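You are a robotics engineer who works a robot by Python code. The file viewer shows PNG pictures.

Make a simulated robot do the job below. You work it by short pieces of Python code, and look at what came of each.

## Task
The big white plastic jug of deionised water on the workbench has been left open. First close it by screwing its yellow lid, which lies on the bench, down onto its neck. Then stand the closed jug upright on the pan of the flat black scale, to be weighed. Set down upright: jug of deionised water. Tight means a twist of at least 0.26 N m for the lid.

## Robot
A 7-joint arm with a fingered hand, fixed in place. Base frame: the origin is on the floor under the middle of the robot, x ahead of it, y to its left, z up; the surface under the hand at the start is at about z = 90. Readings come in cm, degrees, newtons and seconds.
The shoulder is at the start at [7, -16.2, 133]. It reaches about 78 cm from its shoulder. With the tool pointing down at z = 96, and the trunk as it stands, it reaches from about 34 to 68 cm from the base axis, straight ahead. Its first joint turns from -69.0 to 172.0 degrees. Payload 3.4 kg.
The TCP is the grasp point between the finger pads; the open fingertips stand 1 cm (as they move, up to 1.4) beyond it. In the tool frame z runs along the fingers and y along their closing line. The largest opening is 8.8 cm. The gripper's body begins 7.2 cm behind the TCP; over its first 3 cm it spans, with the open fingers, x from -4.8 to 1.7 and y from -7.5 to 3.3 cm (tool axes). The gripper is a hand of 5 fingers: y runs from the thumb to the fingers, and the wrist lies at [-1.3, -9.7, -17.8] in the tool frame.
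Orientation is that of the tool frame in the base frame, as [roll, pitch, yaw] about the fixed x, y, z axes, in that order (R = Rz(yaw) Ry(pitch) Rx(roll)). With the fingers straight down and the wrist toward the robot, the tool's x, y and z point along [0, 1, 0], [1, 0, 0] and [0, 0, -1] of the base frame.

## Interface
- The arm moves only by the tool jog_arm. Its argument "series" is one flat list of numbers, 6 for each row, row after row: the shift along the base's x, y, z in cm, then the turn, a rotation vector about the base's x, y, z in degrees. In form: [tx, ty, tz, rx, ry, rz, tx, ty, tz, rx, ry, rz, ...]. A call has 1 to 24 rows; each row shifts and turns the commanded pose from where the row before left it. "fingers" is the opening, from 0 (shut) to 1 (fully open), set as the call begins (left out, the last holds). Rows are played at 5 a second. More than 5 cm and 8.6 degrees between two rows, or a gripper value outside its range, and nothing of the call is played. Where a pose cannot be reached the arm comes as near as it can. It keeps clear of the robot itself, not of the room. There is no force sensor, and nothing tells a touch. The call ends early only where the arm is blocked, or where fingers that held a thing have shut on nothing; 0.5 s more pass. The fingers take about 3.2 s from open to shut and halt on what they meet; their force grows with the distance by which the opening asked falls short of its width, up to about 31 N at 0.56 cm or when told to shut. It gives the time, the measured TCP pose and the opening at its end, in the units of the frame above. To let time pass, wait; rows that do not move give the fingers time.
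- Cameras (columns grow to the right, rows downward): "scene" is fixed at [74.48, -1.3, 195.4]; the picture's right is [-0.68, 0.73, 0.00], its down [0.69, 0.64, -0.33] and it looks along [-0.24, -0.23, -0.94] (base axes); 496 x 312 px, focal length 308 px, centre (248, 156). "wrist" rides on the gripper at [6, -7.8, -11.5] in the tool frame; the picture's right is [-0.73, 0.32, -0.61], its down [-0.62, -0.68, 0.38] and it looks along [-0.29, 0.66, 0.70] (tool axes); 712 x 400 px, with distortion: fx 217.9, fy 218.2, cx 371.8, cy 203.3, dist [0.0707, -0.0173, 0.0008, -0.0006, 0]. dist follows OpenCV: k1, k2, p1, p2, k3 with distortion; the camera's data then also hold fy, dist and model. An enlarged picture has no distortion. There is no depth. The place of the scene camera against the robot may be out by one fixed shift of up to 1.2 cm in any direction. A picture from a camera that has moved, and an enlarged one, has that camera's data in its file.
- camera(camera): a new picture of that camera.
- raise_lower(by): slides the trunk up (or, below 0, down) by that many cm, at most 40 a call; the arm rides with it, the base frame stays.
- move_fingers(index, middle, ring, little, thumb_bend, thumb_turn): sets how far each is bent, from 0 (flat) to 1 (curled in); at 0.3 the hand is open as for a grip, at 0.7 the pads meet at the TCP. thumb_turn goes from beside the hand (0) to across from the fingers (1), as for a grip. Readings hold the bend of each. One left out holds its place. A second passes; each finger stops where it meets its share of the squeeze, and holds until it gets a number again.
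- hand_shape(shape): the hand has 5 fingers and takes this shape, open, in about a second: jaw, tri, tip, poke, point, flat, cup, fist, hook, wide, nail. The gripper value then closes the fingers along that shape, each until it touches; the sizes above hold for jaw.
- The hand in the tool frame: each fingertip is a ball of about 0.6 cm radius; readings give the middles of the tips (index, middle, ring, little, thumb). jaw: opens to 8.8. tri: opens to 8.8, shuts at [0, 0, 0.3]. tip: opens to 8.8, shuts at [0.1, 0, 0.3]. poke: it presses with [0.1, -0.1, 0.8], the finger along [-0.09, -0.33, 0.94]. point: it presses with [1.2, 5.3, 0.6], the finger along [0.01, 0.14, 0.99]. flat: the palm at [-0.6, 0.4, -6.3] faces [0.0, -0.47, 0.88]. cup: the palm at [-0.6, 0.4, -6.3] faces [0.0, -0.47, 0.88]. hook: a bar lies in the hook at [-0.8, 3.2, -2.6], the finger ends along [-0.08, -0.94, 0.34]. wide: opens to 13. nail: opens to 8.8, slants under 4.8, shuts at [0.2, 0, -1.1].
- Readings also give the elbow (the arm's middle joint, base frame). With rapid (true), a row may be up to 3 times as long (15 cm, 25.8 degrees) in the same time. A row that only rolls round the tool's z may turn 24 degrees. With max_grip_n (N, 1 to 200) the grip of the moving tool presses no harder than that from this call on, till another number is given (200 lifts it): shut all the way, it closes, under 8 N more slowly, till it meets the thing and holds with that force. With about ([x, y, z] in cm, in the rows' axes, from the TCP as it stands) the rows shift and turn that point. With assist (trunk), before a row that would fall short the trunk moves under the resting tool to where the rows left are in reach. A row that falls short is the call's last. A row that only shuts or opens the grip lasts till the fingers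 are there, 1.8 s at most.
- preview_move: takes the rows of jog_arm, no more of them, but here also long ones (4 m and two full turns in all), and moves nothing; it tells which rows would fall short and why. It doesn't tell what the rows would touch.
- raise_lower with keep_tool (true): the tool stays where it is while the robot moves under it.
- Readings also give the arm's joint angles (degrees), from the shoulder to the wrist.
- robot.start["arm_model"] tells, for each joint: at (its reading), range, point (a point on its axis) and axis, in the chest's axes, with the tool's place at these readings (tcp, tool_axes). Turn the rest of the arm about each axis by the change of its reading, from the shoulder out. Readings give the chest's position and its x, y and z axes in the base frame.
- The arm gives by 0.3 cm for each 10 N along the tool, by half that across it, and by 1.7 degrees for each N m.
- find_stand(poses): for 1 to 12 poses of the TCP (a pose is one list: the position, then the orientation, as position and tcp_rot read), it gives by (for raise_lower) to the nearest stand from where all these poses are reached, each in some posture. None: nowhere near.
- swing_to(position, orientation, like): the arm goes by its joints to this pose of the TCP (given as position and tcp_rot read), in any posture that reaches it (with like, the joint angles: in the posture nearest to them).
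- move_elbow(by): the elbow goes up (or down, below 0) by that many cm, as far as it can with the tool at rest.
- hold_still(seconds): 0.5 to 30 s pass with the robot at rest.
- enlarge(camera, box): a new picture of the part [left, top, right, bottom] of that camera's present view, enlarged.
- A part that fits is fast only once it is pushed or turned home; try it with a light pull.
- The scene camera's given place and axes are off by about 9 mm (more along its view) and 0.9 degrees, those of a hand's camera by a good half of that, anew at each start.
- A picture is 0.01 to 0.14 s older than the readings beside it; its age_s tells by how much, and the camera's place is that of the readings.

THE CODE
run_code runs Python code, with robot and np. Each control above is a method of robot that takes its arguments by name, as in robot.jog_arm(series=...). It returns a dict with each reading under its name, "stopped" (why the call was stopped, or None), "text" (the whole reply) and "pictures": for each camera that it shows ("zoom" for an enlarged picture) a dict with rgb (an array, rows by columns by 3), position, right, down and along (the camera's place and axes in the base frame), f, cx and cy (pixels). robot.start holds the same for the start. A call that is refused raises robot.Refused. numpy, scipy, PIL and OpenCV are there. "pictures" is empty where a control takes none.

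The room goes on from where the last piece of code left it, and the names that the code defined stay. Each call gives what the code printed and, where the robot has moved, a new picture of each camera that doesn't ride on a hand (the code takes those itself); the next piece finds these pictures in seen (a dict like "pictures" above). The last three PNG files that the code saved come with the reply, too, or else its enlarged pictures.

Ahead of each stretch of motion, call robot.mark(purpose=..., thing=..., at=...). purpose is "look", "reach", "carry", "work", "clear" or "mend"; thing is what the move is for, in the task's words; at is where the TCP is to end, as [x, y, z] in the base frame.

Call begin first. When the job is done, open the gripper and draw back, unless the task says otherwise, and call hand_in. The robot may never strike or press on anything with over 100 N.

Request:
begin()

```text
The code runs in /workdir/runs/start0.
t: 0.0
position: [43.29, -0.7, 138.66]
tcp_rot: [-179.9, -0.1, 90.1]
gripper_width: 8.77
shape: jaw
bend: [0.3, 0.3, 0.3, 0.3, 0.3, 0.97]
fingertips: [[0.45, 4.9, 0.18], [-0.91, 4.99, 0.3], [-2.24, 5.02, -0.03], [-3.55, 4.72, -1.61], [0.02, -4.96, 0.14]]
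joint angles: [141.0, 25.4, -101.7, 108.1, 100.4, -80.8, 80.5]
elbow: [25.89, -26.59, 155.24]
trunk travel left (down, up): [-81.6, 12.4]
chest position: [0.0, -0.18, 132.94]
chest axes: [[1.0, 0.0004, -0.0006], [-0.0004, 1.0, 0.0012], [0.0006, -0.0012, 1.0]]
at 0 s; pictures: scene
```

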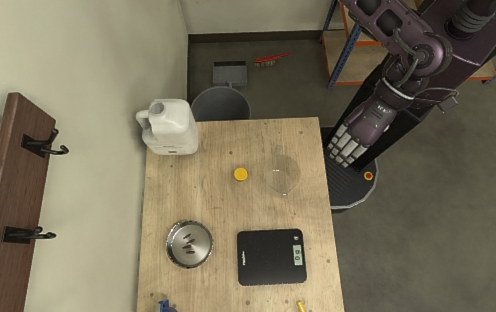

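```python
import json
from PIL import Image
print(robot.start.keys())
print(robot.start['arm_model'])
p=robot.start['pictures']['scene']
print({k:v for k,v in p.items() if k!='rgb'})
def save(pic,name,s=1):
    im=Image.fromarray(pic['rgb'].astype(np.uint8))
    if s!=1: im=im.resize((int(im.width*s),int(im.height*s)),Image.LANCZOS)
    im.save(name)
z1=robot.enlarge(camera='scene',box=[120,80,220,170])
print(z1['text'])
z2=robot.enlarge(camera='scene',box=[120,90,360,312])
w=robot.camera(camera='wrist')
print(w['text'])
save(z1['pictures']['zoom'],'a.png');save(z2['pictures']['zoom'],'b.png');save(w['pictures']['wrist'],'c.png',1.5)
```

```text
dict_keys(['stopped', 'text', 't', 'position', 'tcp_rot', 'gripper_width', 'shape', 'bend', 'fingertips', 'joint angles', 'elbow', 'trunk travel left (down, up)', 'chest position', 'chest axes', 'pictures', 'arm_model'])
{'at': [141.0, 25.38, -101.74, 108.05, 100.39, -80.79, 80.53], 'range': [[-66.0, 170.0], [-23.0, 147.0], [-147.0, 147.0], [2.0, 144.0], [-164.0, 164.0], [-81.0, 81.0], [-172.0, 172.0]], 'point': [[6.92, -9.36, 0.02], [6.92, -16.01, 0.02], [12.19, -19.98, 6.54], [25.68, -26.7, 22.3], [29.48, -18.94, 24.13], [33.48, -1.66, 23.59], [36.79, -1.66, 19.2]], 'axis': [[0.0, -1.0, 0.0012], [0.7775, -0.0007, -0.6289], [0.5682, -0.4277, 0.703], [-0.7064, 0.1846, 0.6833], [0.2252, 0.9738, -0.0303], [0.7875, -0.1636, 0.5942], [0.6024, 0.0002, -0.7982]], 'slides': [False, False, False, False, False, False, False], 'tcp': [43.17, -0.39, 5.82], 'tool_axes': [[-0.0009, 1.0, -0.0004], [1.0, 0.0009, 0.0007], [0.0007, -0.0004, -1.0]]}
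{'position': array([ 74.48,  -1.3 , 195.4 ]), 'right': array([-0.6821,  0.7313,  0.    ]), 'down': array([ 0.6895,  0.6431, -0.3331]), 'along': array([-0.2436, -0.2272, -0.9429]), 'f': 308.1, 'cx': 248.0, 'cy': 156.0, 'age_s': 0.087}
3.47 times; it has an f, cx and cy of its own
taken
at 0 s; pictures: a.png, b.png, c.png
```

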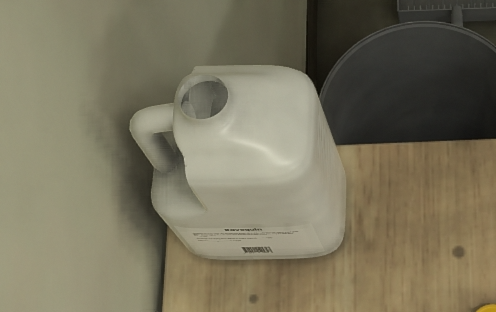

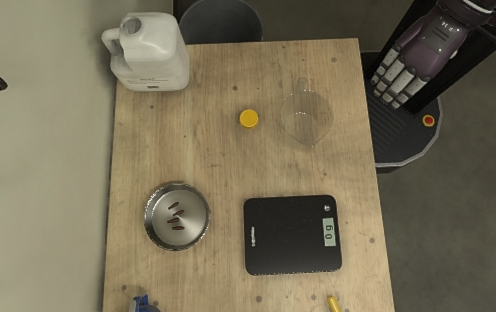

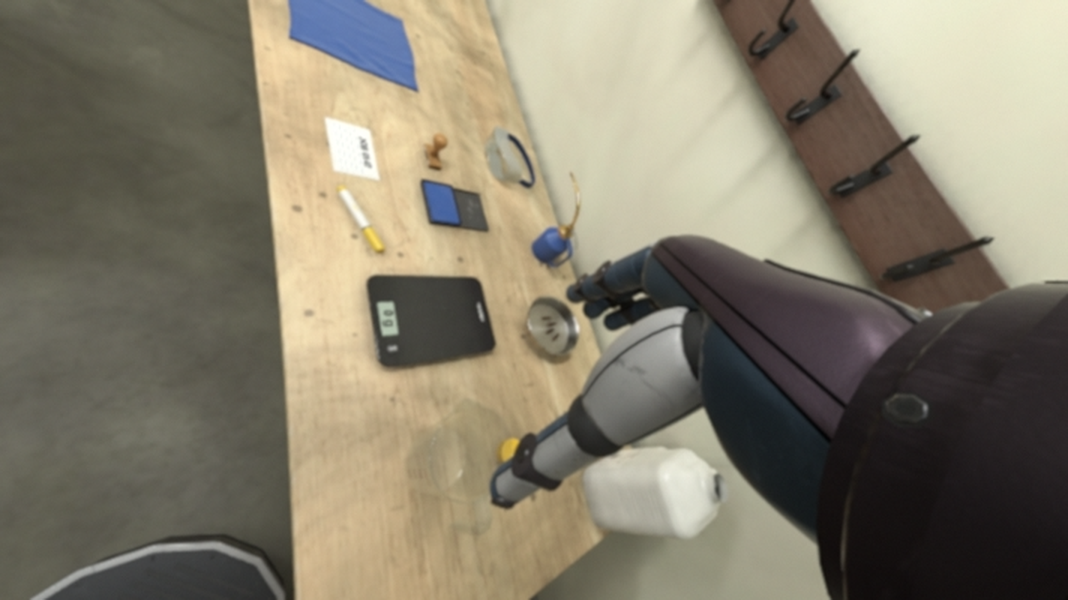

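```python
import cv2
from scipy.spatial.transform import Rotation as Rot
def ray(p,u,v):
    if p.get('dist') is not None:
        K=np.array([[p['f'],0,p['cx']],[0,p['fy'],p['cy']],[0,0,1]])
        x,y=cv2.undistortPointsIter(np.array([[[u,v]]],float),K,np.array(p['dist'],float),None,None,(3,100,1e-9))[0,0]
    else:
        x,y=(u-p['cx'])/p['f'],(v-p['cy'])/p['f']
    d=np.array(p['along'])+x*np.array(p['right'])+y*np.array(p['down'])
    return np.array(p['position'],float),d/np.linalg.norm(d)
def onz(p,u,v,z):
    o,d=ray(p,u,v); return o+d*(z-o[2])/d[2]
def proj(p,P):
    P=np.atleast_2d(np.array(P,float))-np.array(p['position'])
    c=np.stack([P@np.array(p['right']),P@np.array(p['down']),P@np.array(p['along'])],1)
    if p.get('dist') is not None:
        K=np.array([[p['f'],0,p['cx']],[0,p['fy'],p['cy']],[0,0,1]])
        return cv2.projectPoints(c,np.zeros(3),np.zeros(3),K,np.array(p['dist'],float))[0][:,0]
    return np.stack([p['cx']+p['f']*c[:,0]/c[:,2],p['cy']+p['f']*c[:,1]/c[:,2]],1)
def tri(rays):
    A=np.zeros((3,3));b=np.zeros(3)
    for o,d in rays:
        M=np.eye(3)-np.outer(d,d);A+=M;b+=M@o
    P=np.linalg.solve(A,b)
    return P,[np.linalg.norm(np.cross(P-o,d)) for o,d in rays]
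np.set_printoptions(precision=2,suppress=True,linewidth=150)
S0=robot.start['pictures']['scene'];W0=w['pictures']['wrist']
print({k:v for k,v in W0.items() if k!='rgb'})
for n,(u,v) in dict(lid=(240.5,174),scale=(271,257),c1=(318,117),beaker=(283,177),dish=(190,244),jugbase=(175,150),e=(344,311),wl=(137,311),wl2=(146,150)).items():
    print(n,onz(S0,u,v,90))
print(tri([ray(S0,160-3.5,107.5),ray(W0,719/1.5,487/1.5)]))
def zoom(cam,box):
    return robot.enlarge(camera=cam,box=[int(round(b)) for b in box])['pictures']['zoom']
Wj=zoom('wrist',[370,275,510,375]);save(Wj,'a.png',1.5)
Sl=zoom('scene',[220,140,310,200]);save(Sl,'b.png',2)
Sj=zoom('scene',[125,95,210,160]);save(Sj,'c.png',2)
print({k:v for k,v in Wj.items() if k!='rgb'},Wj['rgb'].shape)
```

```text
{'position': array([ 35.43,   5.26, 150.2 ]), 'right': array([ 0.32, -0.73,  0.61]), 'down': array([-0.68, -0.62, -0.39]), 'along': array([ 0.66, -0.29, -0.7 ]), 'f': 217.9, 'cx': 371.8, 'cy': 203.3, 'fy': 218.2, 'dist': array([ 0.07, -0.02,  0.  , -0.  ,  0.  ]), 'model': 'radial', 'age_s': 0.019}
lid [ 54.03 -24.02  90.  ]
scale [67.62  2.53 90.  ]
c1 [ 17.63 -17.97  90.  ]
beaker [ 44.56 -12.25  90.  ]
dish [ 82.78 -19.7   90.  ]
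jugbase [ 63.74 -47.79  90.  ]
e [64.11 29.47 90.  ]
wl [107.61 -17.16  90.  ]
wl2 [ 70.97 -55.53  90.  ]
(array([ 61.01, -50.55, 114.92]), [np.float64(0.06602737730926259), np.float64(0.06602737730929507)])
{'position': array([ 35.43,   5.26, 150.2 ]), 'right': array([ 0.32, -0.73,  0.61]), 'down': array([-0.68, -0.62, -0.39]), 'along': array([ 0.66, -0.29, -0.7 ]), 'f': 903.2, 'cx': 81.3, 'cy': -288.1, 'age_s': 0.019} (398, 712, 3)
at 0 s; pictures: a.png, b.png, c.png
```

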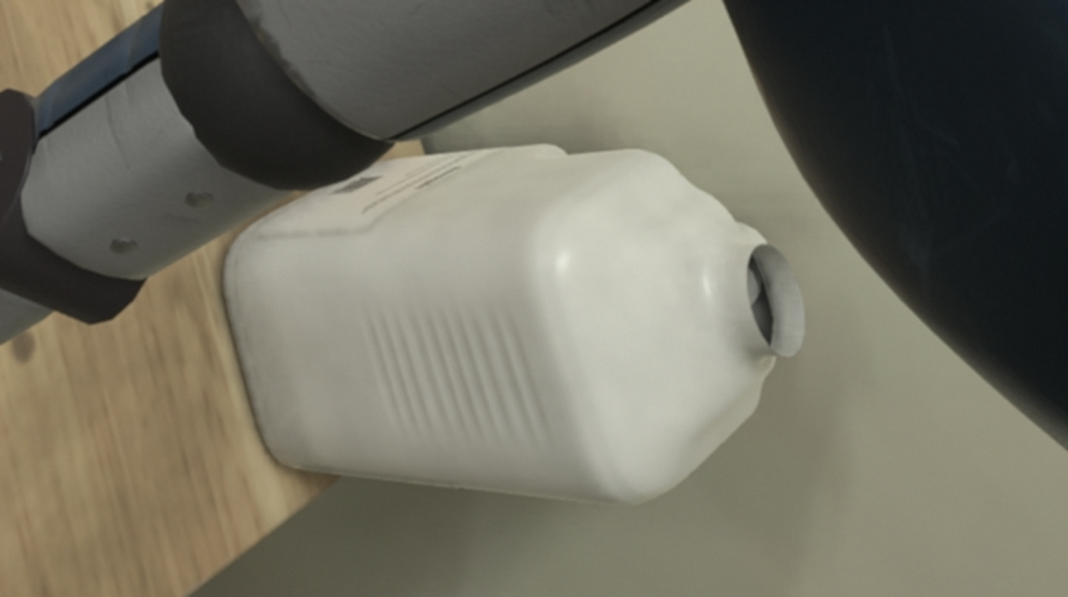

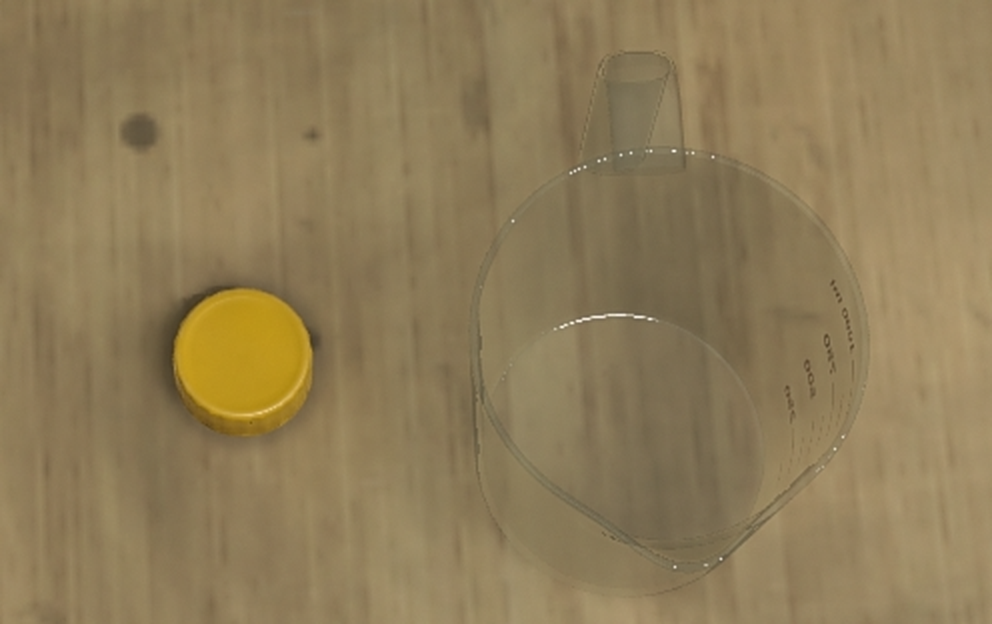

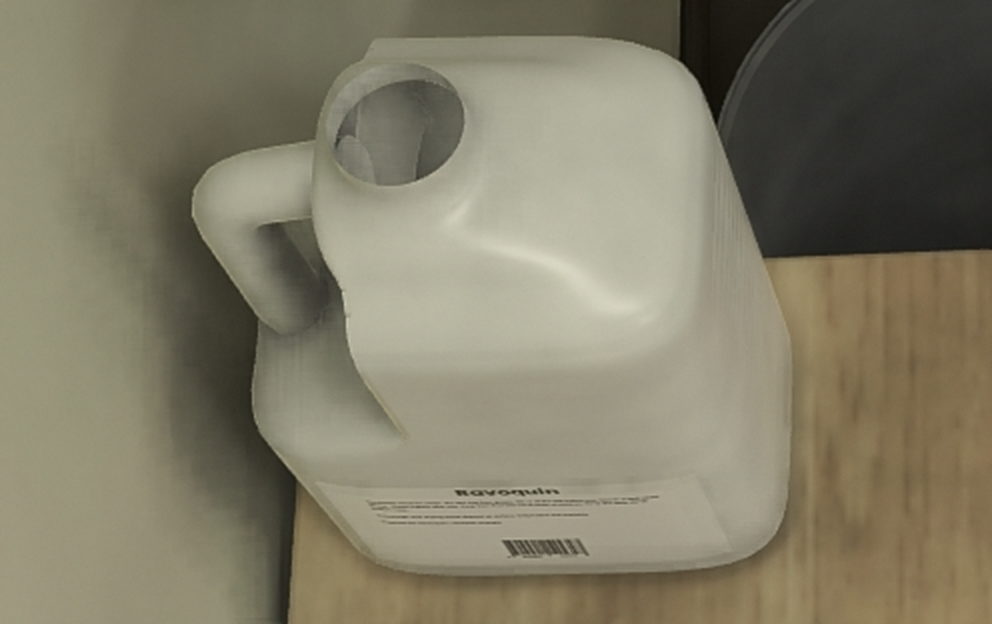

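```python
Ss=zoom('scene',[150,200,330,312]);save(Ss,'a.png',2)
Ws=zoom('wrist',[180,130,420,265]);save(Ws,'b.png',1.5)
Wl=zoom('wrist',[230,255,430,368]);save(Wl,'c.png',1.5)
```

```text
at 0 s; pictures: a.png, b.png, c.png
```

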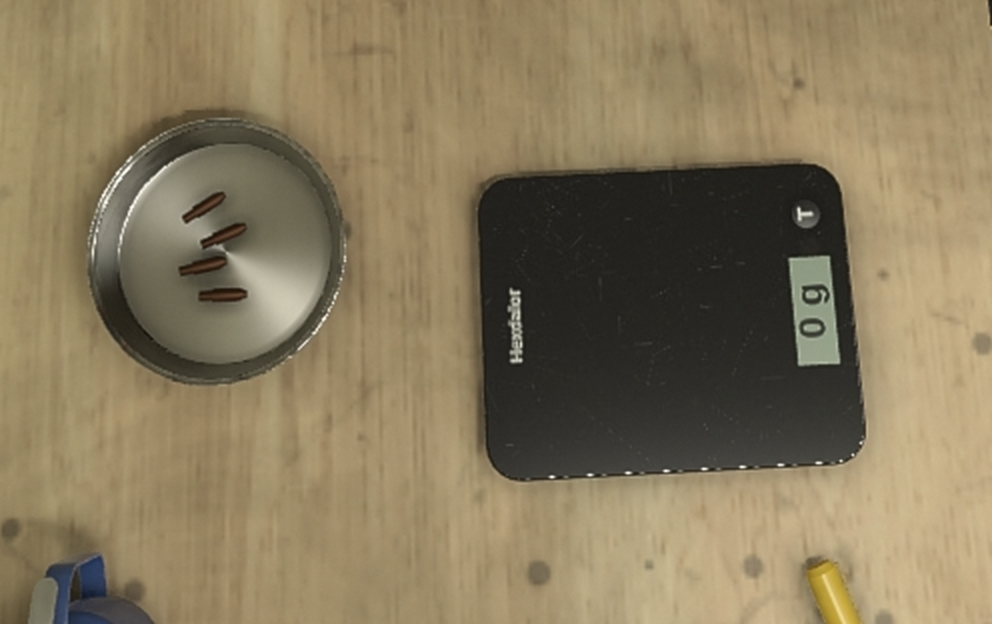

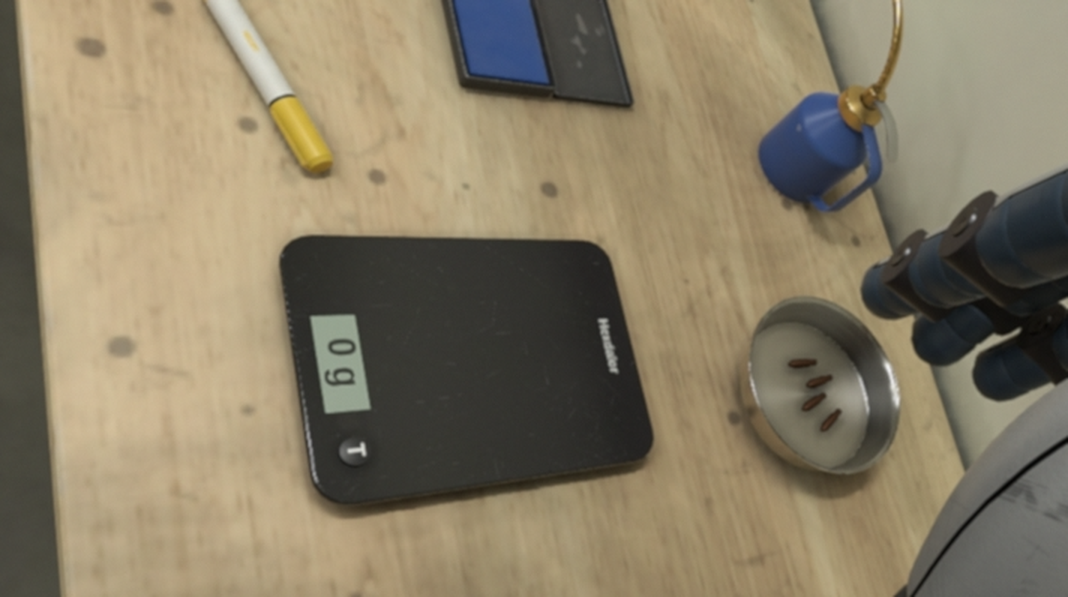

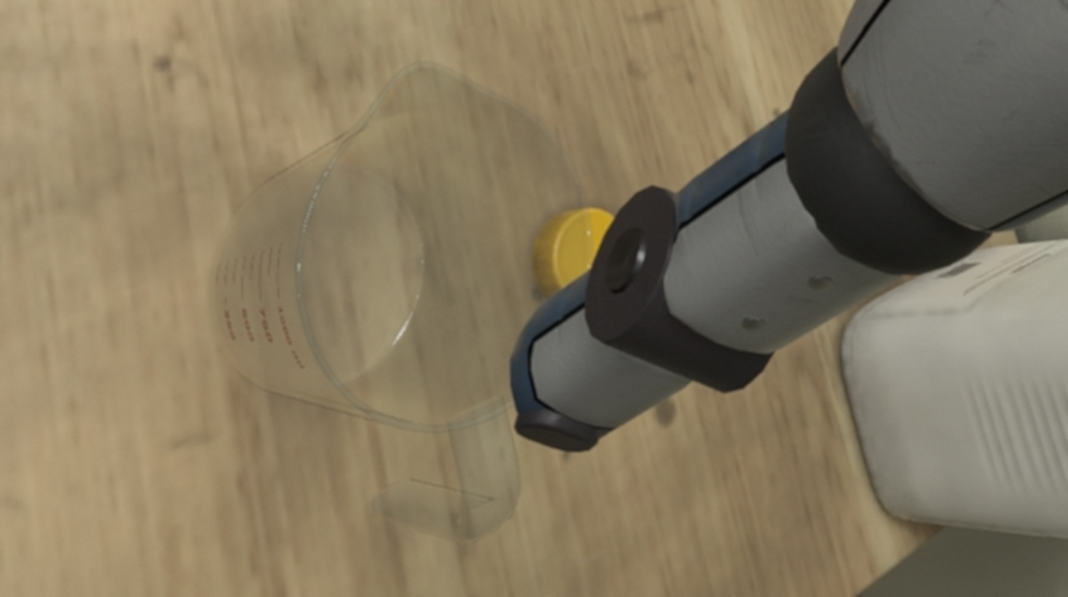

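```python
def R2(p,u,v,s): return ray(p,(u+.5)/s-.5,(v+.5)/s-.5)
M={'k1':((Ss,539,573,2),(Ws,549,189,1.5)),'k2':((Ss,649,565,2),(Ws,465,187,1.5)),'k3':((Ss,752,567,2),(Ws,377,177,1.5)),
'k4':((Ss,883,274,2),(Ws,248,409,1.5)),'k5':((Ss,983,342,2),(Ws,121,346,1.5)),'k6':((Ss,799,84,2),(Wl,163,64,1.5)),'k7':((Sl,139,131,2),(Wl,665,412,1.5)),
'T':((Ss,805,215,2),(Ws,354,451,1.5)),'d1':((Ss,789,257,2),(Ws,370,409,1.5)),'d2':((Ss,831,256,2),(Ws,324,413,1.5)),'d3':((Ss,840,364,2),(Ws,310,315,1.5)),'d4':((Ss,798,366,2),(Ws,356,315,1.5)),
'spout':((Sl,690,568,2),(Wl,425,64,1.5)),'neck':((Sj,399,124,2),(Wj,777,300,1.5))}
for k,(a,b) in M.items():
    P,e=tri([R2(*a),R2(*b)]);print(k,P,round(e[0],2))
def O(p,u,v,s,z): return onz(p,(u+.5)/s-.5,(v+.5)/s-.5,z)
print('lid',[O(Sl,u,v,2,92) for u,v in [(243,352),(174,355),(312,352),(243,289),(243,416)]],O(Sl,244,436,2,90))
print('neck',[O(Sj,u,v,2,115) for u,v in [(333,128),(466,118),(400,62),(397,186)]])
print('scale',[O(Ss,u,v,2,92) for u,v in [(476,178),(838,162),(868,462),(488,483)]])
print('jug base',[O(Sj,u,v,2,90) for u,v in [(400,575),(720,570),(790,500),(790,350)]],[O(Wj,u,v,1.5,90) for u,v in [(224,270),(275,460)]])
```

```text
k1 [82.56  6.22 91.1 ] 0.11
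k2 [78.07 10.47 90.98] 0.13
k3 [74.21 14.75 91.13] 0.15
k4 [57.06 10.3  91.18] 0.28
k5 [56.06 16.91 91.46] 0.29
k6 [51.84 -0.53 90.66] 0.25
k7 [ 50.63 -32.16  89.65] 0.2
T [57.85  4.64 92.57] 0.23
d1 [60.33  5.47 92.74] 0.23
d2 [58.61  7.21 92.77] 0.21
d3 [62.83 11.37 92.91] 0.22
d4 [64.54  9.63 92.84] 0.16
spout [ 52.86  -6.96 105.2 ] 0.04
neck [ 60.88 -50.17 115.34] 0.09
lid [array([ 54.34, -23.61,  92.  ]), array([ 55.99, -25.23,  92.  ]), array([ 52.76, -21.91,  92.  ]), array([ 52.73, -25.13,  92.  ]), array([ 55.94, -22.08,  92.  ])] [ 56.07 -21.98  90.  ]
neck [array([ 62.35, -51.66, 115.  ]), array([ 59.35, -48.95, 115.  ]), array([ 59.44, -51.88, 115.  ]), array([ 62.33, -48.75, 115.  ])]
scale [array([ 69.44, -11.24,  92.  ]), array([54.04,  3.91, 92.  ]), array([65.67, 15.74, 92.  ]), array([81.08,  0.82, 92.  ])]
jug base [array([ 69.36, -51.06,  90.  ]), array([ 60.96, -42.35,  90.  ]), array([ 57.18, -42.46,  90.  ]), array([ 52.84, -46.97,  90.  ])] [array([ 58.74, -41.78,  90.  ]), array([ 52.23, -47.94,  90.  ])]
at 0 s; pictures: none, as the robot has not moved
```

```python
def circfit(P):
    P=np.array(P)[:,:2];A=np.c_[2*P,np.ones(len(P))];b=(P**2).sum(1)
    s=np.linalg.lstsq(A,b,rcond=None)[0];return s[:2],np.sqrt(s[2]+s[:2]@s[:2])
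print('rim',circfit([O(Sl,u,v,2,104.5) for u,v in [(471,330),(513,218),(660,146),(820,220),(869,340),(843,440)]]))
print('bot',circfit([O(Sl,u,v,2,90.3) for u,v in [(477,450),(620,314),(765,460),(620,595)]]))
print('handle',[O(Sl,u,v,2,103) for u,v in [(600,55),(672,55),(582,160)]])
def Rdown(phi):
    c,s=np.cos(np.radians(phi)),np.sin(np.radians(phi))
    return np.array([[-s,c,0],[c,s,0],[0,0,-1.]])
def Rof(r): return Rot.from_euler('xyz',r['tcp_rot'],degrees=True).as_matrix()
def rpy(R): return list(Rot.from_matrix(R).as_euler('xyz',degrees=True))
cmdP=np.array(robot.start['position'],float);cmdR=Rof(robot.start)
def rows_for(poses,P=None,R=None):
    P=cmdP if P is None else P;R=cmdR if R is None else R
    out=[]
    for p,r in poses:
        out+=list(np.array(p)-P)+list(Rot.from_matrix(r@R.T).as_rotvec(degrees=True));P,R=np.array(p,float),r
    return [float(x) for x in out]
for phi in (45,55,65):
    R=Rdown(phi);L=np.array([54.3,-23.6,92]);print(phi,'cam',L+R@[6,-7.8,-11.5],'wrist',L+R@[-1.3,-9.7,-17.8])
ps=[([51,-17,122],Rdown(38)),([54.3,-23.6,106],Rdown(55)),([54.3,-23.6,92],Rdown(55)),([54.3,-24,104],Rdown(55)),([56,-34,120],Rdown(30)),([60.9,-50.2,120],Rdown(0)),([60.9,-50.2,116.5],Rdown(0))]+[([60.9,-50.2,116.5],Rdown(a)) for a in range(-10,-101,-10)]
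print(robot.preview_move(series=rows_for(ps))['text'])
```

```text
rim (array([ 47.78, -12.05]), np.float64(5.870726968300485))
bot (array([ 47.87, -12.23]), np.float64(4.863258514039317))
handle [array([ 42.  , -19.72, 103.  ]), array([ 40.48, -18.09, 103.  ]), array([ 44.97, -17.85, 103.  ])]
45 cam [ 44.54 -24.87 103.5 ] wrist [ 48.36 -31.38 109.8 ]
55 cam [ 44.91 -26.55 103.5 ] wrist [ 49.8  -32.29 109.8 ]
65 cam [ 45.57 -28.13 103.5 ] wrist [ 51.38 -32.94 109.8 ]
would fall short: row 16, 17 (row 16: the arm is stretched; short by 0.1 cm and 4.0 degrees; no clear posture reaches the last pose from here; it does with the tool turned by [-5.0, -30.0, 0.0] degrees about the base axes; with assist the robot looks for a place from which the rows are in reach)
fingertips at the last pose, as now bent (base frame): [[60.5, -55.0, 116.4], [59.1, -54.8, 116.3], [57.7, -54.6, 116.6], [56.5, -54.2, 118.2], [61.7, -45.1, 116.5]]
at 0 s; pictures: scene
```

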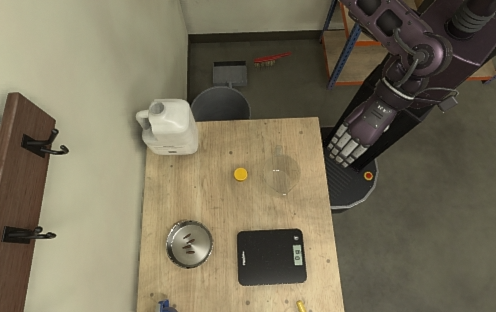

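```python
from scipy.interpolate import CubicSpline, PchipInterpolator
LOG=[]
def show(r):
    R=Rof(r);e=Rot.from_matrix(R@cmdR.T).as_rotvec(degrees=True)
    print('t',r['t'],'pos',r['position'],'dP',np.array(r['position'])-cmdP,'dR',e,'w',r['gripper_width'],'stopped',r['stopped'])
    print('   q',r['joint angles'],'elbow',r['elbow'],'chest',r['chest position'])
def play(poses,**kw):
    global cmdP,cmdR
    r=robot.jog_arm(series=rows_for(poses),**kw)
    cmdP,cmdR=np.array(poses[-1][0],float),poses[-1][1]
    LOG.append(r);show(r)
    if r['stopped']: print(r['text'])
    return r
def curphi(): return np.degrees(np.arctan2(cmdR[1,1],cmdR[0,1]))
def path(wps,v=3.5,w=7.0,nmin=2,ease=0.25):
    # wps: [x,y,z,phi] ; smooth path from the commanded pose with eased ends
    K=np.array([list(cmdP)+[curphi()]]+[list(a) for a in wps],float)
    d=np.maximum(np.linalg.norm(np.diff(K[:,:3],axis=0),axis=1)/v,np.abs(np.diff(K[:,3]))/w)
    s=np.r_[0,np.cumsum(d)];f=PchipInterpolator(s,K)
    ss=np.linspace(0,s[-1],400);Q=f(ss)
    dd=np.maximum(np.linalg.norm(np.diff(Q[:,:3],axis=0),axis=1)/v,np.abs(np.diff(Q[:,3]))/w);a=np.r_[0,np.cumsum(dd)]
    n=max(nmin,int(np.ceil(a[-1]/(1-ease))))
    t=(np.arange(n)+.5)/n;vel=np.minimum(1,np.minimum(t,1-t)/max(ease,1e-6));u=np.cumsum(vel)/vel.sum()
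    Q=f(np.interp(u*a[-1],a,ss))
    return [(q[:3],Rdown(q[3])) for q in Q]
robot.mark(purpose='reach',thing='yellow lid',at=[54.3,-23.6,92.0])
r=robot.hand_shape(shape='tri');print(r['text'])
ps=path([[54.3,-23.6,104,55]],v=4.0);print(len(ps))
r1=play(ps)
print(r1['text'])
W1=robot.camera(camera='wrist')['pictures']['wrist'];save(W1,'a.png',1.5)
```

```text
t: 0.9
position: [43.3, -0.67, 138.64]
tcp_rot: [-179.8, -0.2, 90.0]
gripper_width: 8.65
shape: tri
bend: [0.31, 0.3, 0.92, 0.93, 0.3, 0.97]
fingertips: [[0.65, 4.94, 0.2], [-0.73, 5.0, 0.32], [-2.09, -0.62, -4.22], [-3.1, -0.8, -4.77], [0.02, -4.96, 0.14]]
joint angles: [140.9, 25.3, -101.7, 108.0, 100.4, -80.7, 80.6]
elbow: [25.89, -26.59, 155.24]
trunk travel left (down, up): [-81.6, 12.4]
chest position: [-0.01, -0.18, 132.94]
chest axes: [[1.0, -0.0001, -0.0005], [0.0001, 1.0, 0.0012], [0.0005, -0.0012, 1.0]]
15
t 4.9 pos [54.35, -23.54, 104.04] dP [0.05 0.06 0.04] dR [-0.02  0.14 -0.3 ] w 8.65 stopped None
   q [86.6, 55.8, -107.6, 81.8, 117.9, -39.3, -45.0] elbow [26.48, -40.31, 131.16] chest [0.11, -0.25, 133.04]
t: 4.9
position: [54.35, -23.54, 104.04]
tcp_rot: [-179.9, -0.1, 144.7]
gripper_width: 8.65
shape: tri
bend: [0.31, 0.3, 0.95, 0.96, 0.3, 0.97]
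fingertips: [[0.65, 4.94, 0.2], [-0.73, 5.0, 0.32], [-2.02, -0.51, -4.57], [-3.04, -0.78, -5.22], [0.02, -4.96, 0.14]]
joint angles: [86.6, 55.8, -107.6, 81.8, 117.9, -39.3, -45.0]
elbow: [26.48, -40.31, 131.16]
joints allow a turn about the tool's z of: [10.0, -50.0]
trunk travel left (down, up): [-81.6, 12.4]
chest position: [0.11, -0.25, 133.04]
chest axes: [[1.0, 0.0, -0.0008], [0.0, 1.0, 0.0021], [0.0008, -0.0021, 1.0]]
at 5 s; pictures: scene, a.png
```

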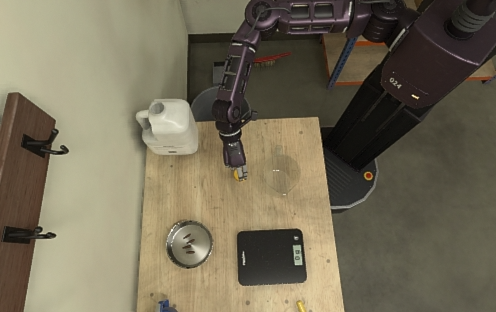

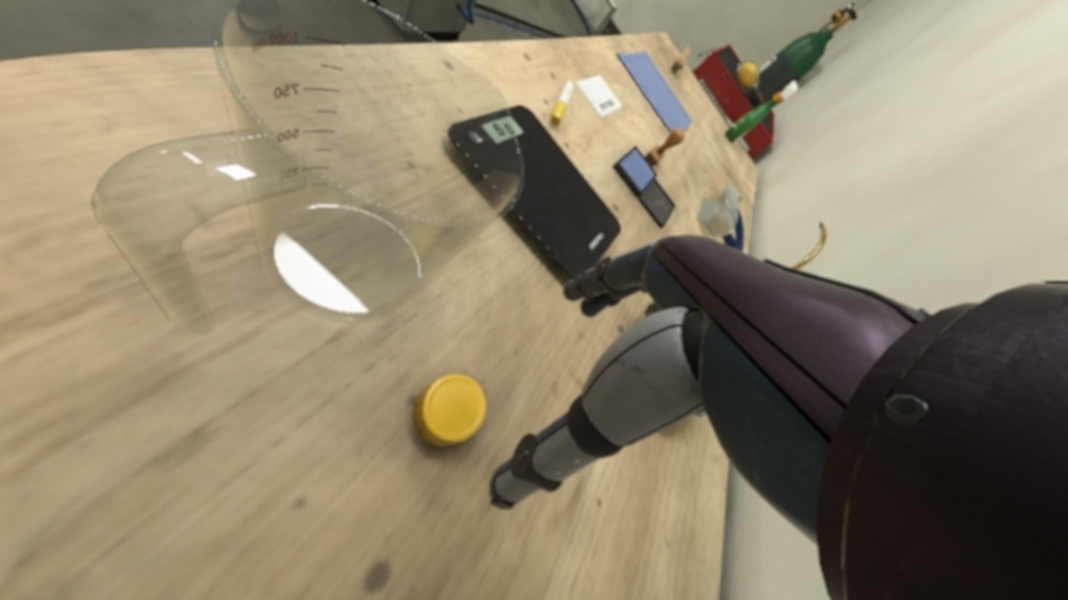

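```python
W1l=zoom('wrist',[170,235,430,400]);save(W1l,'a.png',1.5)
W1s=zoom('wrist',[270,20,470,135]);save(W1s,'b.png',1.5)
S1h=zoom('scene',[200,135,290,195]);save(S1h,'c.png',2)
```

```text
at 5 s; pictures: a.png, b.png, c.png
```

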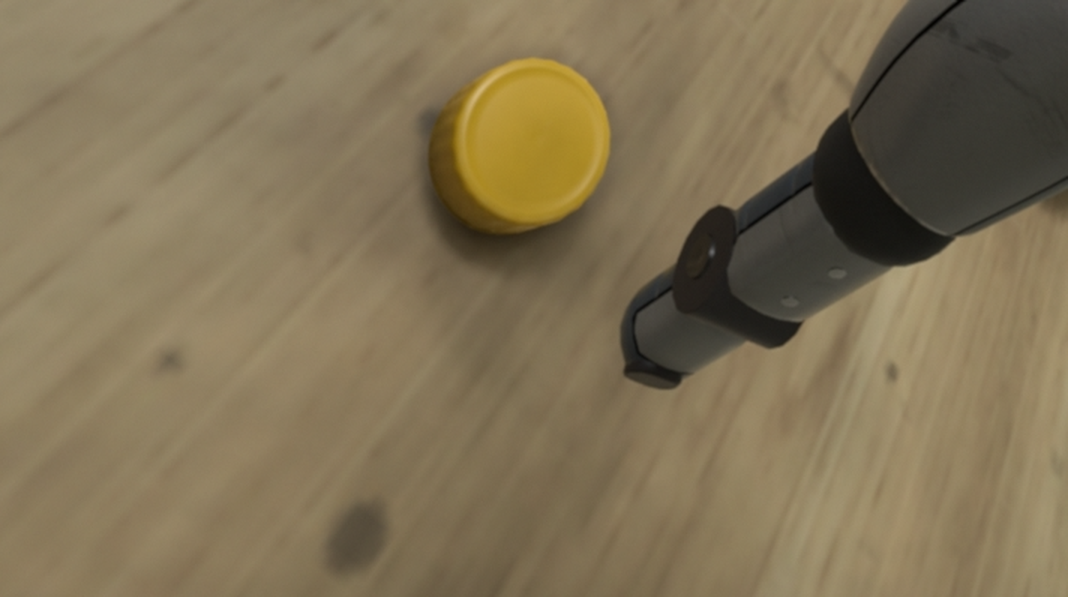

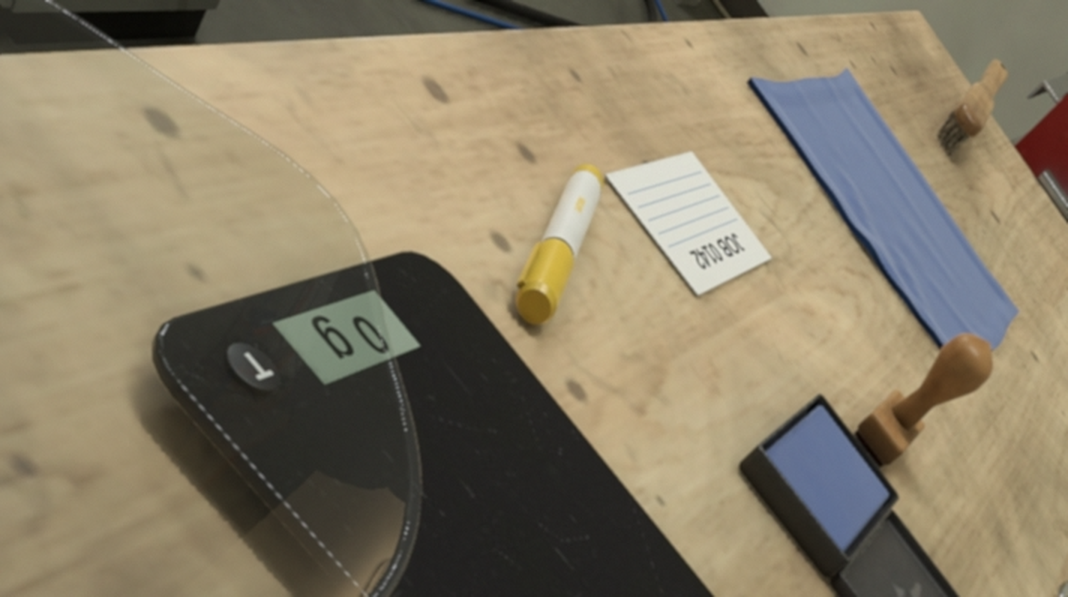

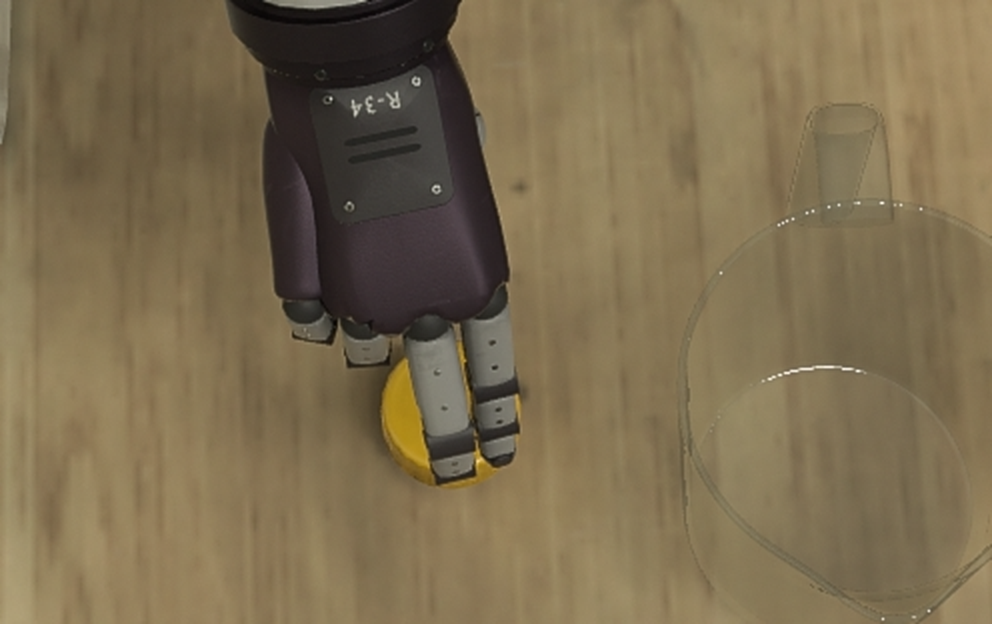

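```python
from scipy.optimize import least_squares
POSE={0:robot.start,1:r1}
OBS=[] # (point, pic, u, v, scale, poseid or None for scene, sigma_px)
def add(name,pic,u,v,s,pid=None,sig=2.0): OBS.append((name,R2(pic,u,v,s),pid,sig/s/pic['f']))
for k,(a,b) in M.items():
    add(k,*a);add(k,*b,pid=0)
for k,u,v in [('k3',575,390),('k2',660,500),('k4',196,272),('k5',161,122),('k6',20,465),('d1',325,384),('d2',274,323),('d3',376,291),('d4',421,346),('k8',500,241),('k9',434,90),('k10',526,152)]: add(k,W1s,u,v,1.5,1)
for k,u,v in [('k8',248,125),('k9',90,47),('k10',162,7)]: add(k,Ws,u,v,1.5,0)
add('k7',W1l,357,536,1.5,1);add('k11',W1l,170,361,1.5,1);add('k11',Sl,311,134,2)
add('lid',W1l,533,141,1.5,1);add('lid',Sl,243,352,2)
PLANE={'bench':lambda k:k[0]=='k','scale':lambda k:k[0]=='d'}
TOOLOBS=[] # (name, ray, poseid, sigma): a point fixed on the hand seen by the scene camera
def addtool(name,pic,u,v,s,pid,sig=2.0): TOOLOBS.append((name,R2(pic,u,v,s),pid,sig/s/pic['f']))
def corr(x,ray_,pid,dp=None):
    o,d=ray_
    if pid is None: return o+x[0:3],Rot.from_rotvec(x[3:6],degrees=True).apply(d)
    R=Rof(POSE[pid])
    o=o+R@x[6:9];d=Rot.from_rotvec(R@x[9:12],degrees=True).apply(d)
    if dp is not None: o=o+dp[:3];d=Rot.from_rotvec(dp[3:],degrees=True).apply(d)
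    return o,d
def BA(verbose=True):
    names=sorted({o[0] for o in OBS});pids=sorted(POSE);tn=sorted({o[0] for o in TOOLOBS})
    P0=[]
    for n in names:
        rs=[o[1] for o in OBS if o[0]==n];P0.append(tri(rs)[0])
    T0=[]
    for n in tn:
        rs=[]
        for o in TOOLOBS:
            if o[0]==n:
                R=Rof(POSE[o[2]]);rs.append((R.T@(o[1][0]-POSE[o[2]]['position']),R.T@o[1][1]))
        T0.append(tri(rs)[0])
    x0=np.r_[np.zeros(12),90,92,np.zeros(6*len(pids)),np.ravel(P0),np.ravel(T0)]
    i0=14+6*len(pids);i1=i0+3*len(names)
    def res(x):
        r=[x[0:3]/0.8,x[3:6]/0.7,x[6:9]/0.35,x[9:12]/0.4,[(x[12]-90)/1.0]]
        DP={p:x[14+6*i:20+6*i] for i,p in enumerate(pids)}
        for p in pids: r+=[DP[p][:3]/0.05,DP[p][3:]/0.08]
        PT={n:x[i0+3*i:i0+3*i+3] for i,n in enumerate(names)}
        for n,ry,pid,sg in OBS:
            o,d=corr(x,ry,pid,DP.get(pid));v=PT[n]-o;r.append(np.cross(v/np.linalg.norm(v),d)/sg)
        for n,ry,pid,sg in TOOLOBS:
            i=tn.index(n);Pw=POSE[pid]['position']+DP[pid][:3]+Rot.from_rotvec(DP[pid][3:],degrees=True).apply(Rof(POSE[pid])@x[i1+3*i:i1+3*i+3])
            o,d=corr(x,ry,None);v=Pw-o;r.append(np.cross(v/np.linalg.norm(v),d)/sg)
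        for n in names:
            if n[0]=='k': r.append([(PT[n][2]-x[12])/0.01])
            if n[0]=='d': r.append([(PT[n][2]-x[13])/0.01])
        return np.concatenate(r)
    s=least_squares(res,x0);x=s.x;sd=np.sqrt(np.diag(np.linalg.inv(s.jac.T@s.jac)))
    PT={n:x[i0+3*i:i0+3*i+3] for i,n in enumerate(names)}
    print('cost',2*s.cost,'nobs',len(OBS)+len(TOOLOBS));print('cal',x[:14]);print('sd ',sd[:14])
    for i,n in enumerate(names):
        if verbose or n[0] not in 'kd': print(n,PT[n],sd[i0+3*i:i0+3*i+3])
    for i,n in enumerate(tn): print(n,x[i1+3*i:i1+3*i+3],sd[i1+3*i:i1+3*i+3])
    return x,PT
X,PT=BA()
from PIL import ImageDraw
def overlay(pic,pts,name,s=1.5,rad=None):
    im=Image.fromarray(pic['rgb'].astype(np.uint8));im=im.resize((int(im.width*s),int(im.height*s)),Image.LANCZOS);d=ImageDraw.Draw(im)
    for i,P in enumerate(pts):
        u,v=(proj(pic,P)[0]+.5)*s-.5
        rr=1.2 if rad is None else rad*pic['f']*s/((np.array(P)-pic['position'])@pic['along'])
        d.ellipse([u-rr,v-rr,u+rr,v+rr],outline=(255,0,0))
    im.save(name)
tips=[np.array(r1['position'])+Rof(r1)@t for t in r1['fingertips']]
W1f=zoom('wrist',[230,160,560,350]);overlay(W1f,tips,'a.png',1.5,0.6);overlay(S1h,tips,'b.png',2,0.6)
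```

```text
cost 14.597043351837309 nobs 48
cal [-0.12 -0.96  0.82  0.67 -0.23 -0.48  0.15 -0.32  0.09  0.16 -0.14 -0.24 89.42 91.29]
sd  [0.56 0.54 0.41 0.27 0.3  0.33 0.25 0.22 0.31 0.17 0.18 0.31 0.38 0.37]
T [57.83  4.96 91.2 ] [0.22 0.2  0.52]
d1 [60.39  5.81 91.29] [0.21 0.2  0.37]
d2 [58.69  7.56 91.29] [0.21 0.2  0.37]
d3 [62.99 11.83 91.29] [0.22 0.2  0.37]
d4 [64.68 10.08 91.29] [0.21 0.2  0.37]
k1 [83.14  6.54 89.42] [0.22 0.23 0.38]
k10 [74.74 31.12 89.42] [0.32 0.27 0.38]
k11 [ 46.38 -27.46  89.42] [0.24 0.22 0.38]
k2 [78.55 10.91 89.42] [0.22 0.21 0.38]
k3 [74.61 15.33 89.42] [0.23 0.22 0.38]
k4 [57.05 10.8  89.42] [0.23 0.21 0.38]
k5 [56.08 17.63 89.42] [0.25 0.23 0.38]
k6 [51.64 -0.29 89.42] [0.21 0.2  0.38]
k7 [ 50.43 -32.    89.42] [0.23 0.23 0.38]
k8 [71.73 22.7  89.42] [0.27 0.24 0.38]
k9 [69.43 31.2  89.42] [0.31 0.27 0.38]
lid [ 54.25 -23.41  91.41] [0.21 0.19 0.4 ]
neck [ 60.69 -50.15 115.25] [0.3  0.33 0.43]
spout [ 52.71  -6.83 104.5 ] [0.19 0.19 0.41]
at 5 s; pictures: a.png, b.png
```

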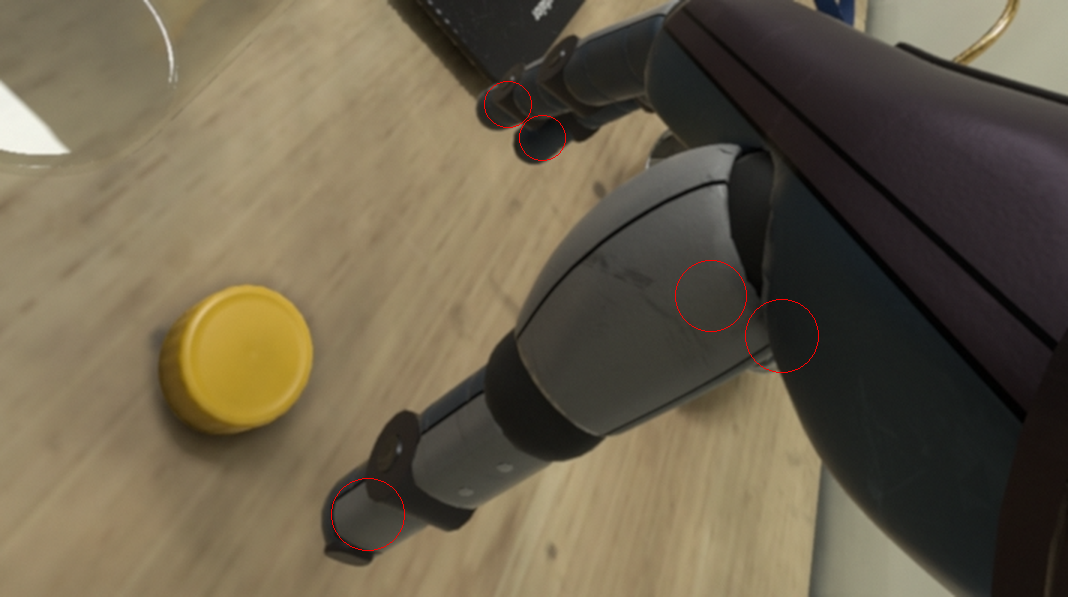

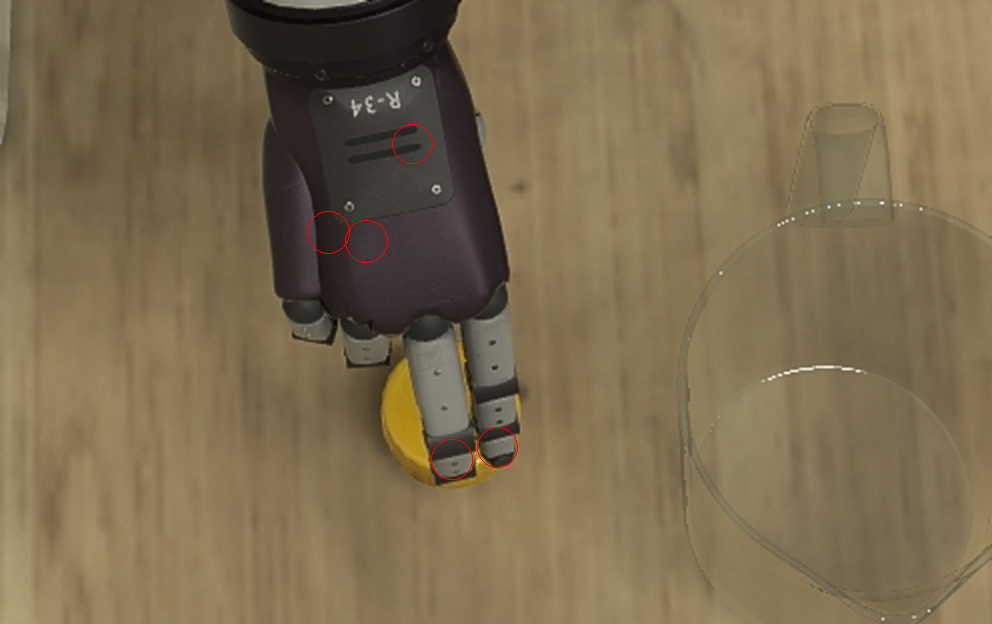

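```python
def cpic(pic,pid=None,x=None):
    x=X if x is None else x;q=dict(pic)
    for k in ('right','down','along'):
        o,q[k]=corr(x,(np.array(pic['position']),np.array(pic[k])),pid)
    q['position']=o;return q
def circ(c,r,n=60,R=np.eye(3)): return [np.array(c)+R@[r*np.cos(a),r*np.sin(a),0] for a in np.linspace(0,2*np.pi,n,endpoint=False)]
W1a=zoom('wrist',[345,160,465,227]);overlay(cpic(W1a,1),tips,'a.png',1.5,0.6)
W1b=zoom('wrist',[290,280,410,347]);overlay(cpic(W1b,1),tips,'b.png',1.5,0.6)
W1c=zoom('wrist',[240,240,360,307]);overlay(cpic(W1c,1),circ(PT['lid'],2.33)+circ(PT['lid']-[0,0,2],2.33),'c.png',1.5)
```

```text
at 5 s; pictures: a.png, b.png, c.png
```

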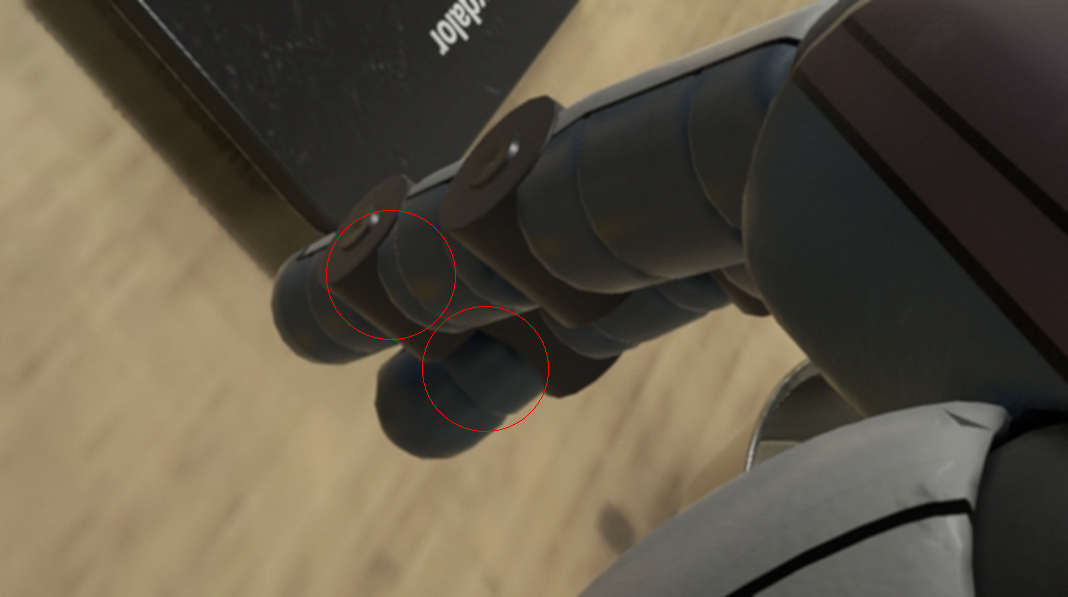

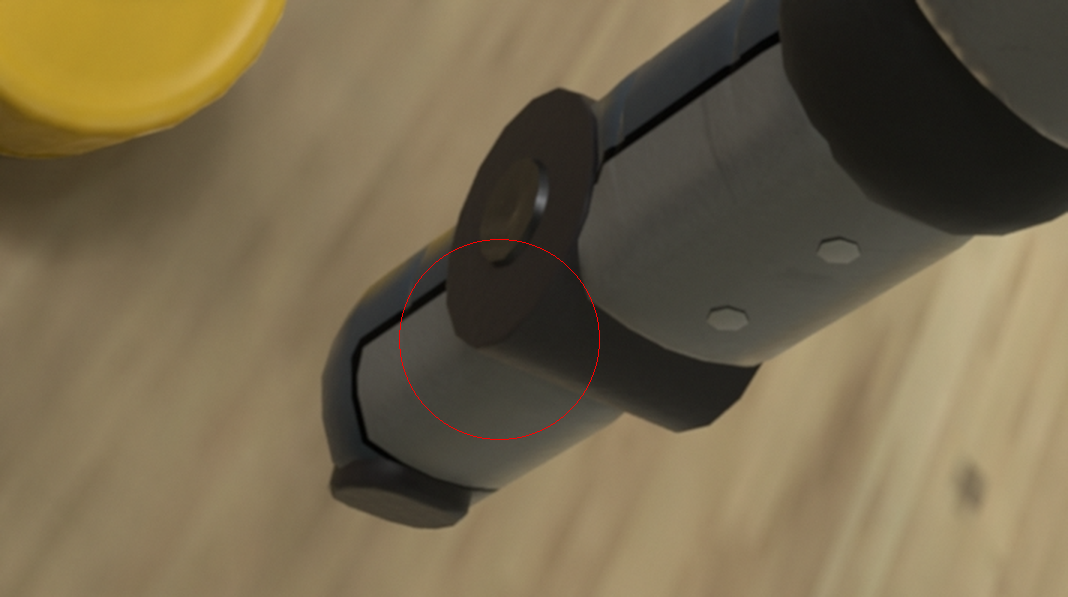

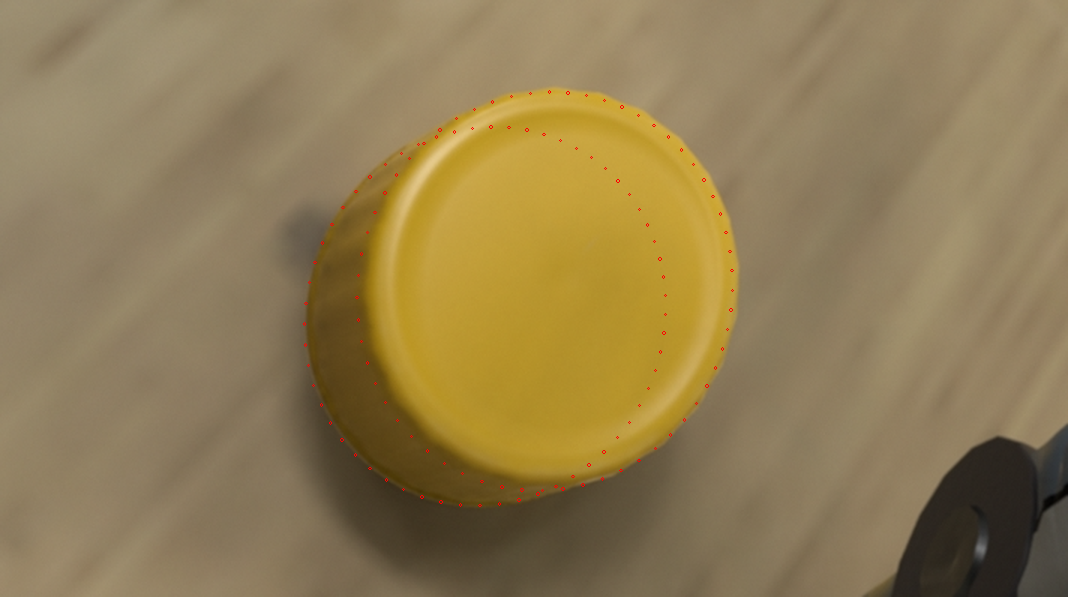

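```python
import inspect
TIPOBS=[]
def addtip(t,pic,u,v,s,pid,sig=0.1): TIPOBS.append((np.array(t),R2(pic,u,v,s),pid,sig))
def BA(verbose=True,usetips=True):
    names=sorted({o[0] for o in OBS});pids=sorted(POSE);tn=sorted({o[0] for o in TOOLOBS})
    P0=[tri([o[1] for o in OBS if o[0]==n])[0] for n in names]
    T0=[]
    for n in tn:
        rs=[]
        for o in TOOLOBS:
            if o[0]==n:
                R=Rof(POSE[o[2]]);rs.append((R.T@(o[1][0]-POSE[o[2]]['position']),R.T@o[1][1]))
        T0.append(tri(rs)[0])
    x0=np.r_[np.zeros(12),90,92,np.zeros(6*len(pids)),np.ravel(P0),np.ravel(T0)]
    i0=14+6*len(pids);i1=i0+3*len(names)
    def res(x):
        r=[x[0:3]/0.8,x[3:6]/0.7,x[6:9]/0.35,x[9:12]/0.4,[(x[12]-90)/1.0]]
        DP={p:x[14+6*i:20+6*i] for i,p in enumerate(pids)}
        for p in pids: r+=[DP[p][:3]/0.05,DP[p][3:]/0.08]
        PT={n:x[i0+3*i:i0+3*i+3] for i,n in enumerate(names)}
        for n,ry,pid,sg in OBS:
            o,d=corr(x,ry,pid,DP.get(pid));v=PT[n]-o;r.append(np.cross(v/np.linalg.norm(v),d)/sg)
        if usetips:
            for t,ry,pid,sg in TIPOBS:
                o,d=corr(x,ry,pid);v=POSE[pid]['position']+Rof(POSE[pid])@t-o;r.append(np.cross(v,d)/sg)
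        for n,ry,pid,sg in TOOLOBS:
            i=tn.index(n);Pw=POSE[pid]['position']+DP[pid][:3]+Rot.from_rotvec(DP[pid][3:],degrees=True).apply(Rof(POSE[pid])@x[i1+3*i:i1+3*i+3])
            o,d=corr(x,ry,None);v=Pw-o;r.append(np.cross(v/np.linalg.norm(v),d)/sg)
        for n in names:
            if n[0]=='k': r.append([(PT[n][2]-x[12])/0.01])
            if n[0]=='d': r.append([(PT[n][2]-x[13])/0.01])
        return np.concatenate(r)
    s=least_squares(res,x0);x=s.x;sd=np.sqrt(np.diag(np.linalg.inv(s.jac.T@s.jac)))
    PT={n:x[i0+3*i:i0+3*i+3] for i,n in enumerate(names)}
    print('cost',2*s.cost,'nobs',len(OBS)+len(TOOLOBS));print('cal',x[:14]);print('sd ',sd[:14])
    for i,n in enumerate(names):
        if verbose or n[0] not in 'kd': print(n,PT[n],sd[i0+3*i:i0+3*i+3])
    for i,n in enumerate(tn): print(n,x[i1+3*i:i1+3*i+3],sd[i1+3*i:i1+3*i+3])
    return x,PT
ft=r1['fingertips']
addtip(ft[0],W1a,337,300,1.5,1);addtip(ft[1],W1a,440,396,1.5,1);addtip(ft[4],W1b,428,395,1.5,1,0.15)
X,PT=BA(False)
```

```text
cost 18.990359510146728 nobs 48
cal [-0.13 -1.15  0.92  0.79 -0.31 -0.53 -0.03 -0.03 -0.3   0.12 -0.02 -0.24 89.99 91.85]
sd  [0.56 0.51 0.34 0.26 0.3  0.3  0.12 0.13 0.15 0.15 0.17 0.28 0.2  0.18]
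T [58.05  4.95 91.77] [0.19 0.15 0.4 ]
lid [ 54.48 -23.28  91.96] [0.14 0.11 0.23]
neck [ 60.84 -49.91 115.7 ] [0.26 0.26 0.31]
spout [ 52.93  -6.82 105.04] [0.14 0.12 0.25]
at 5 s; pictures: none, as the robot has not moved
```

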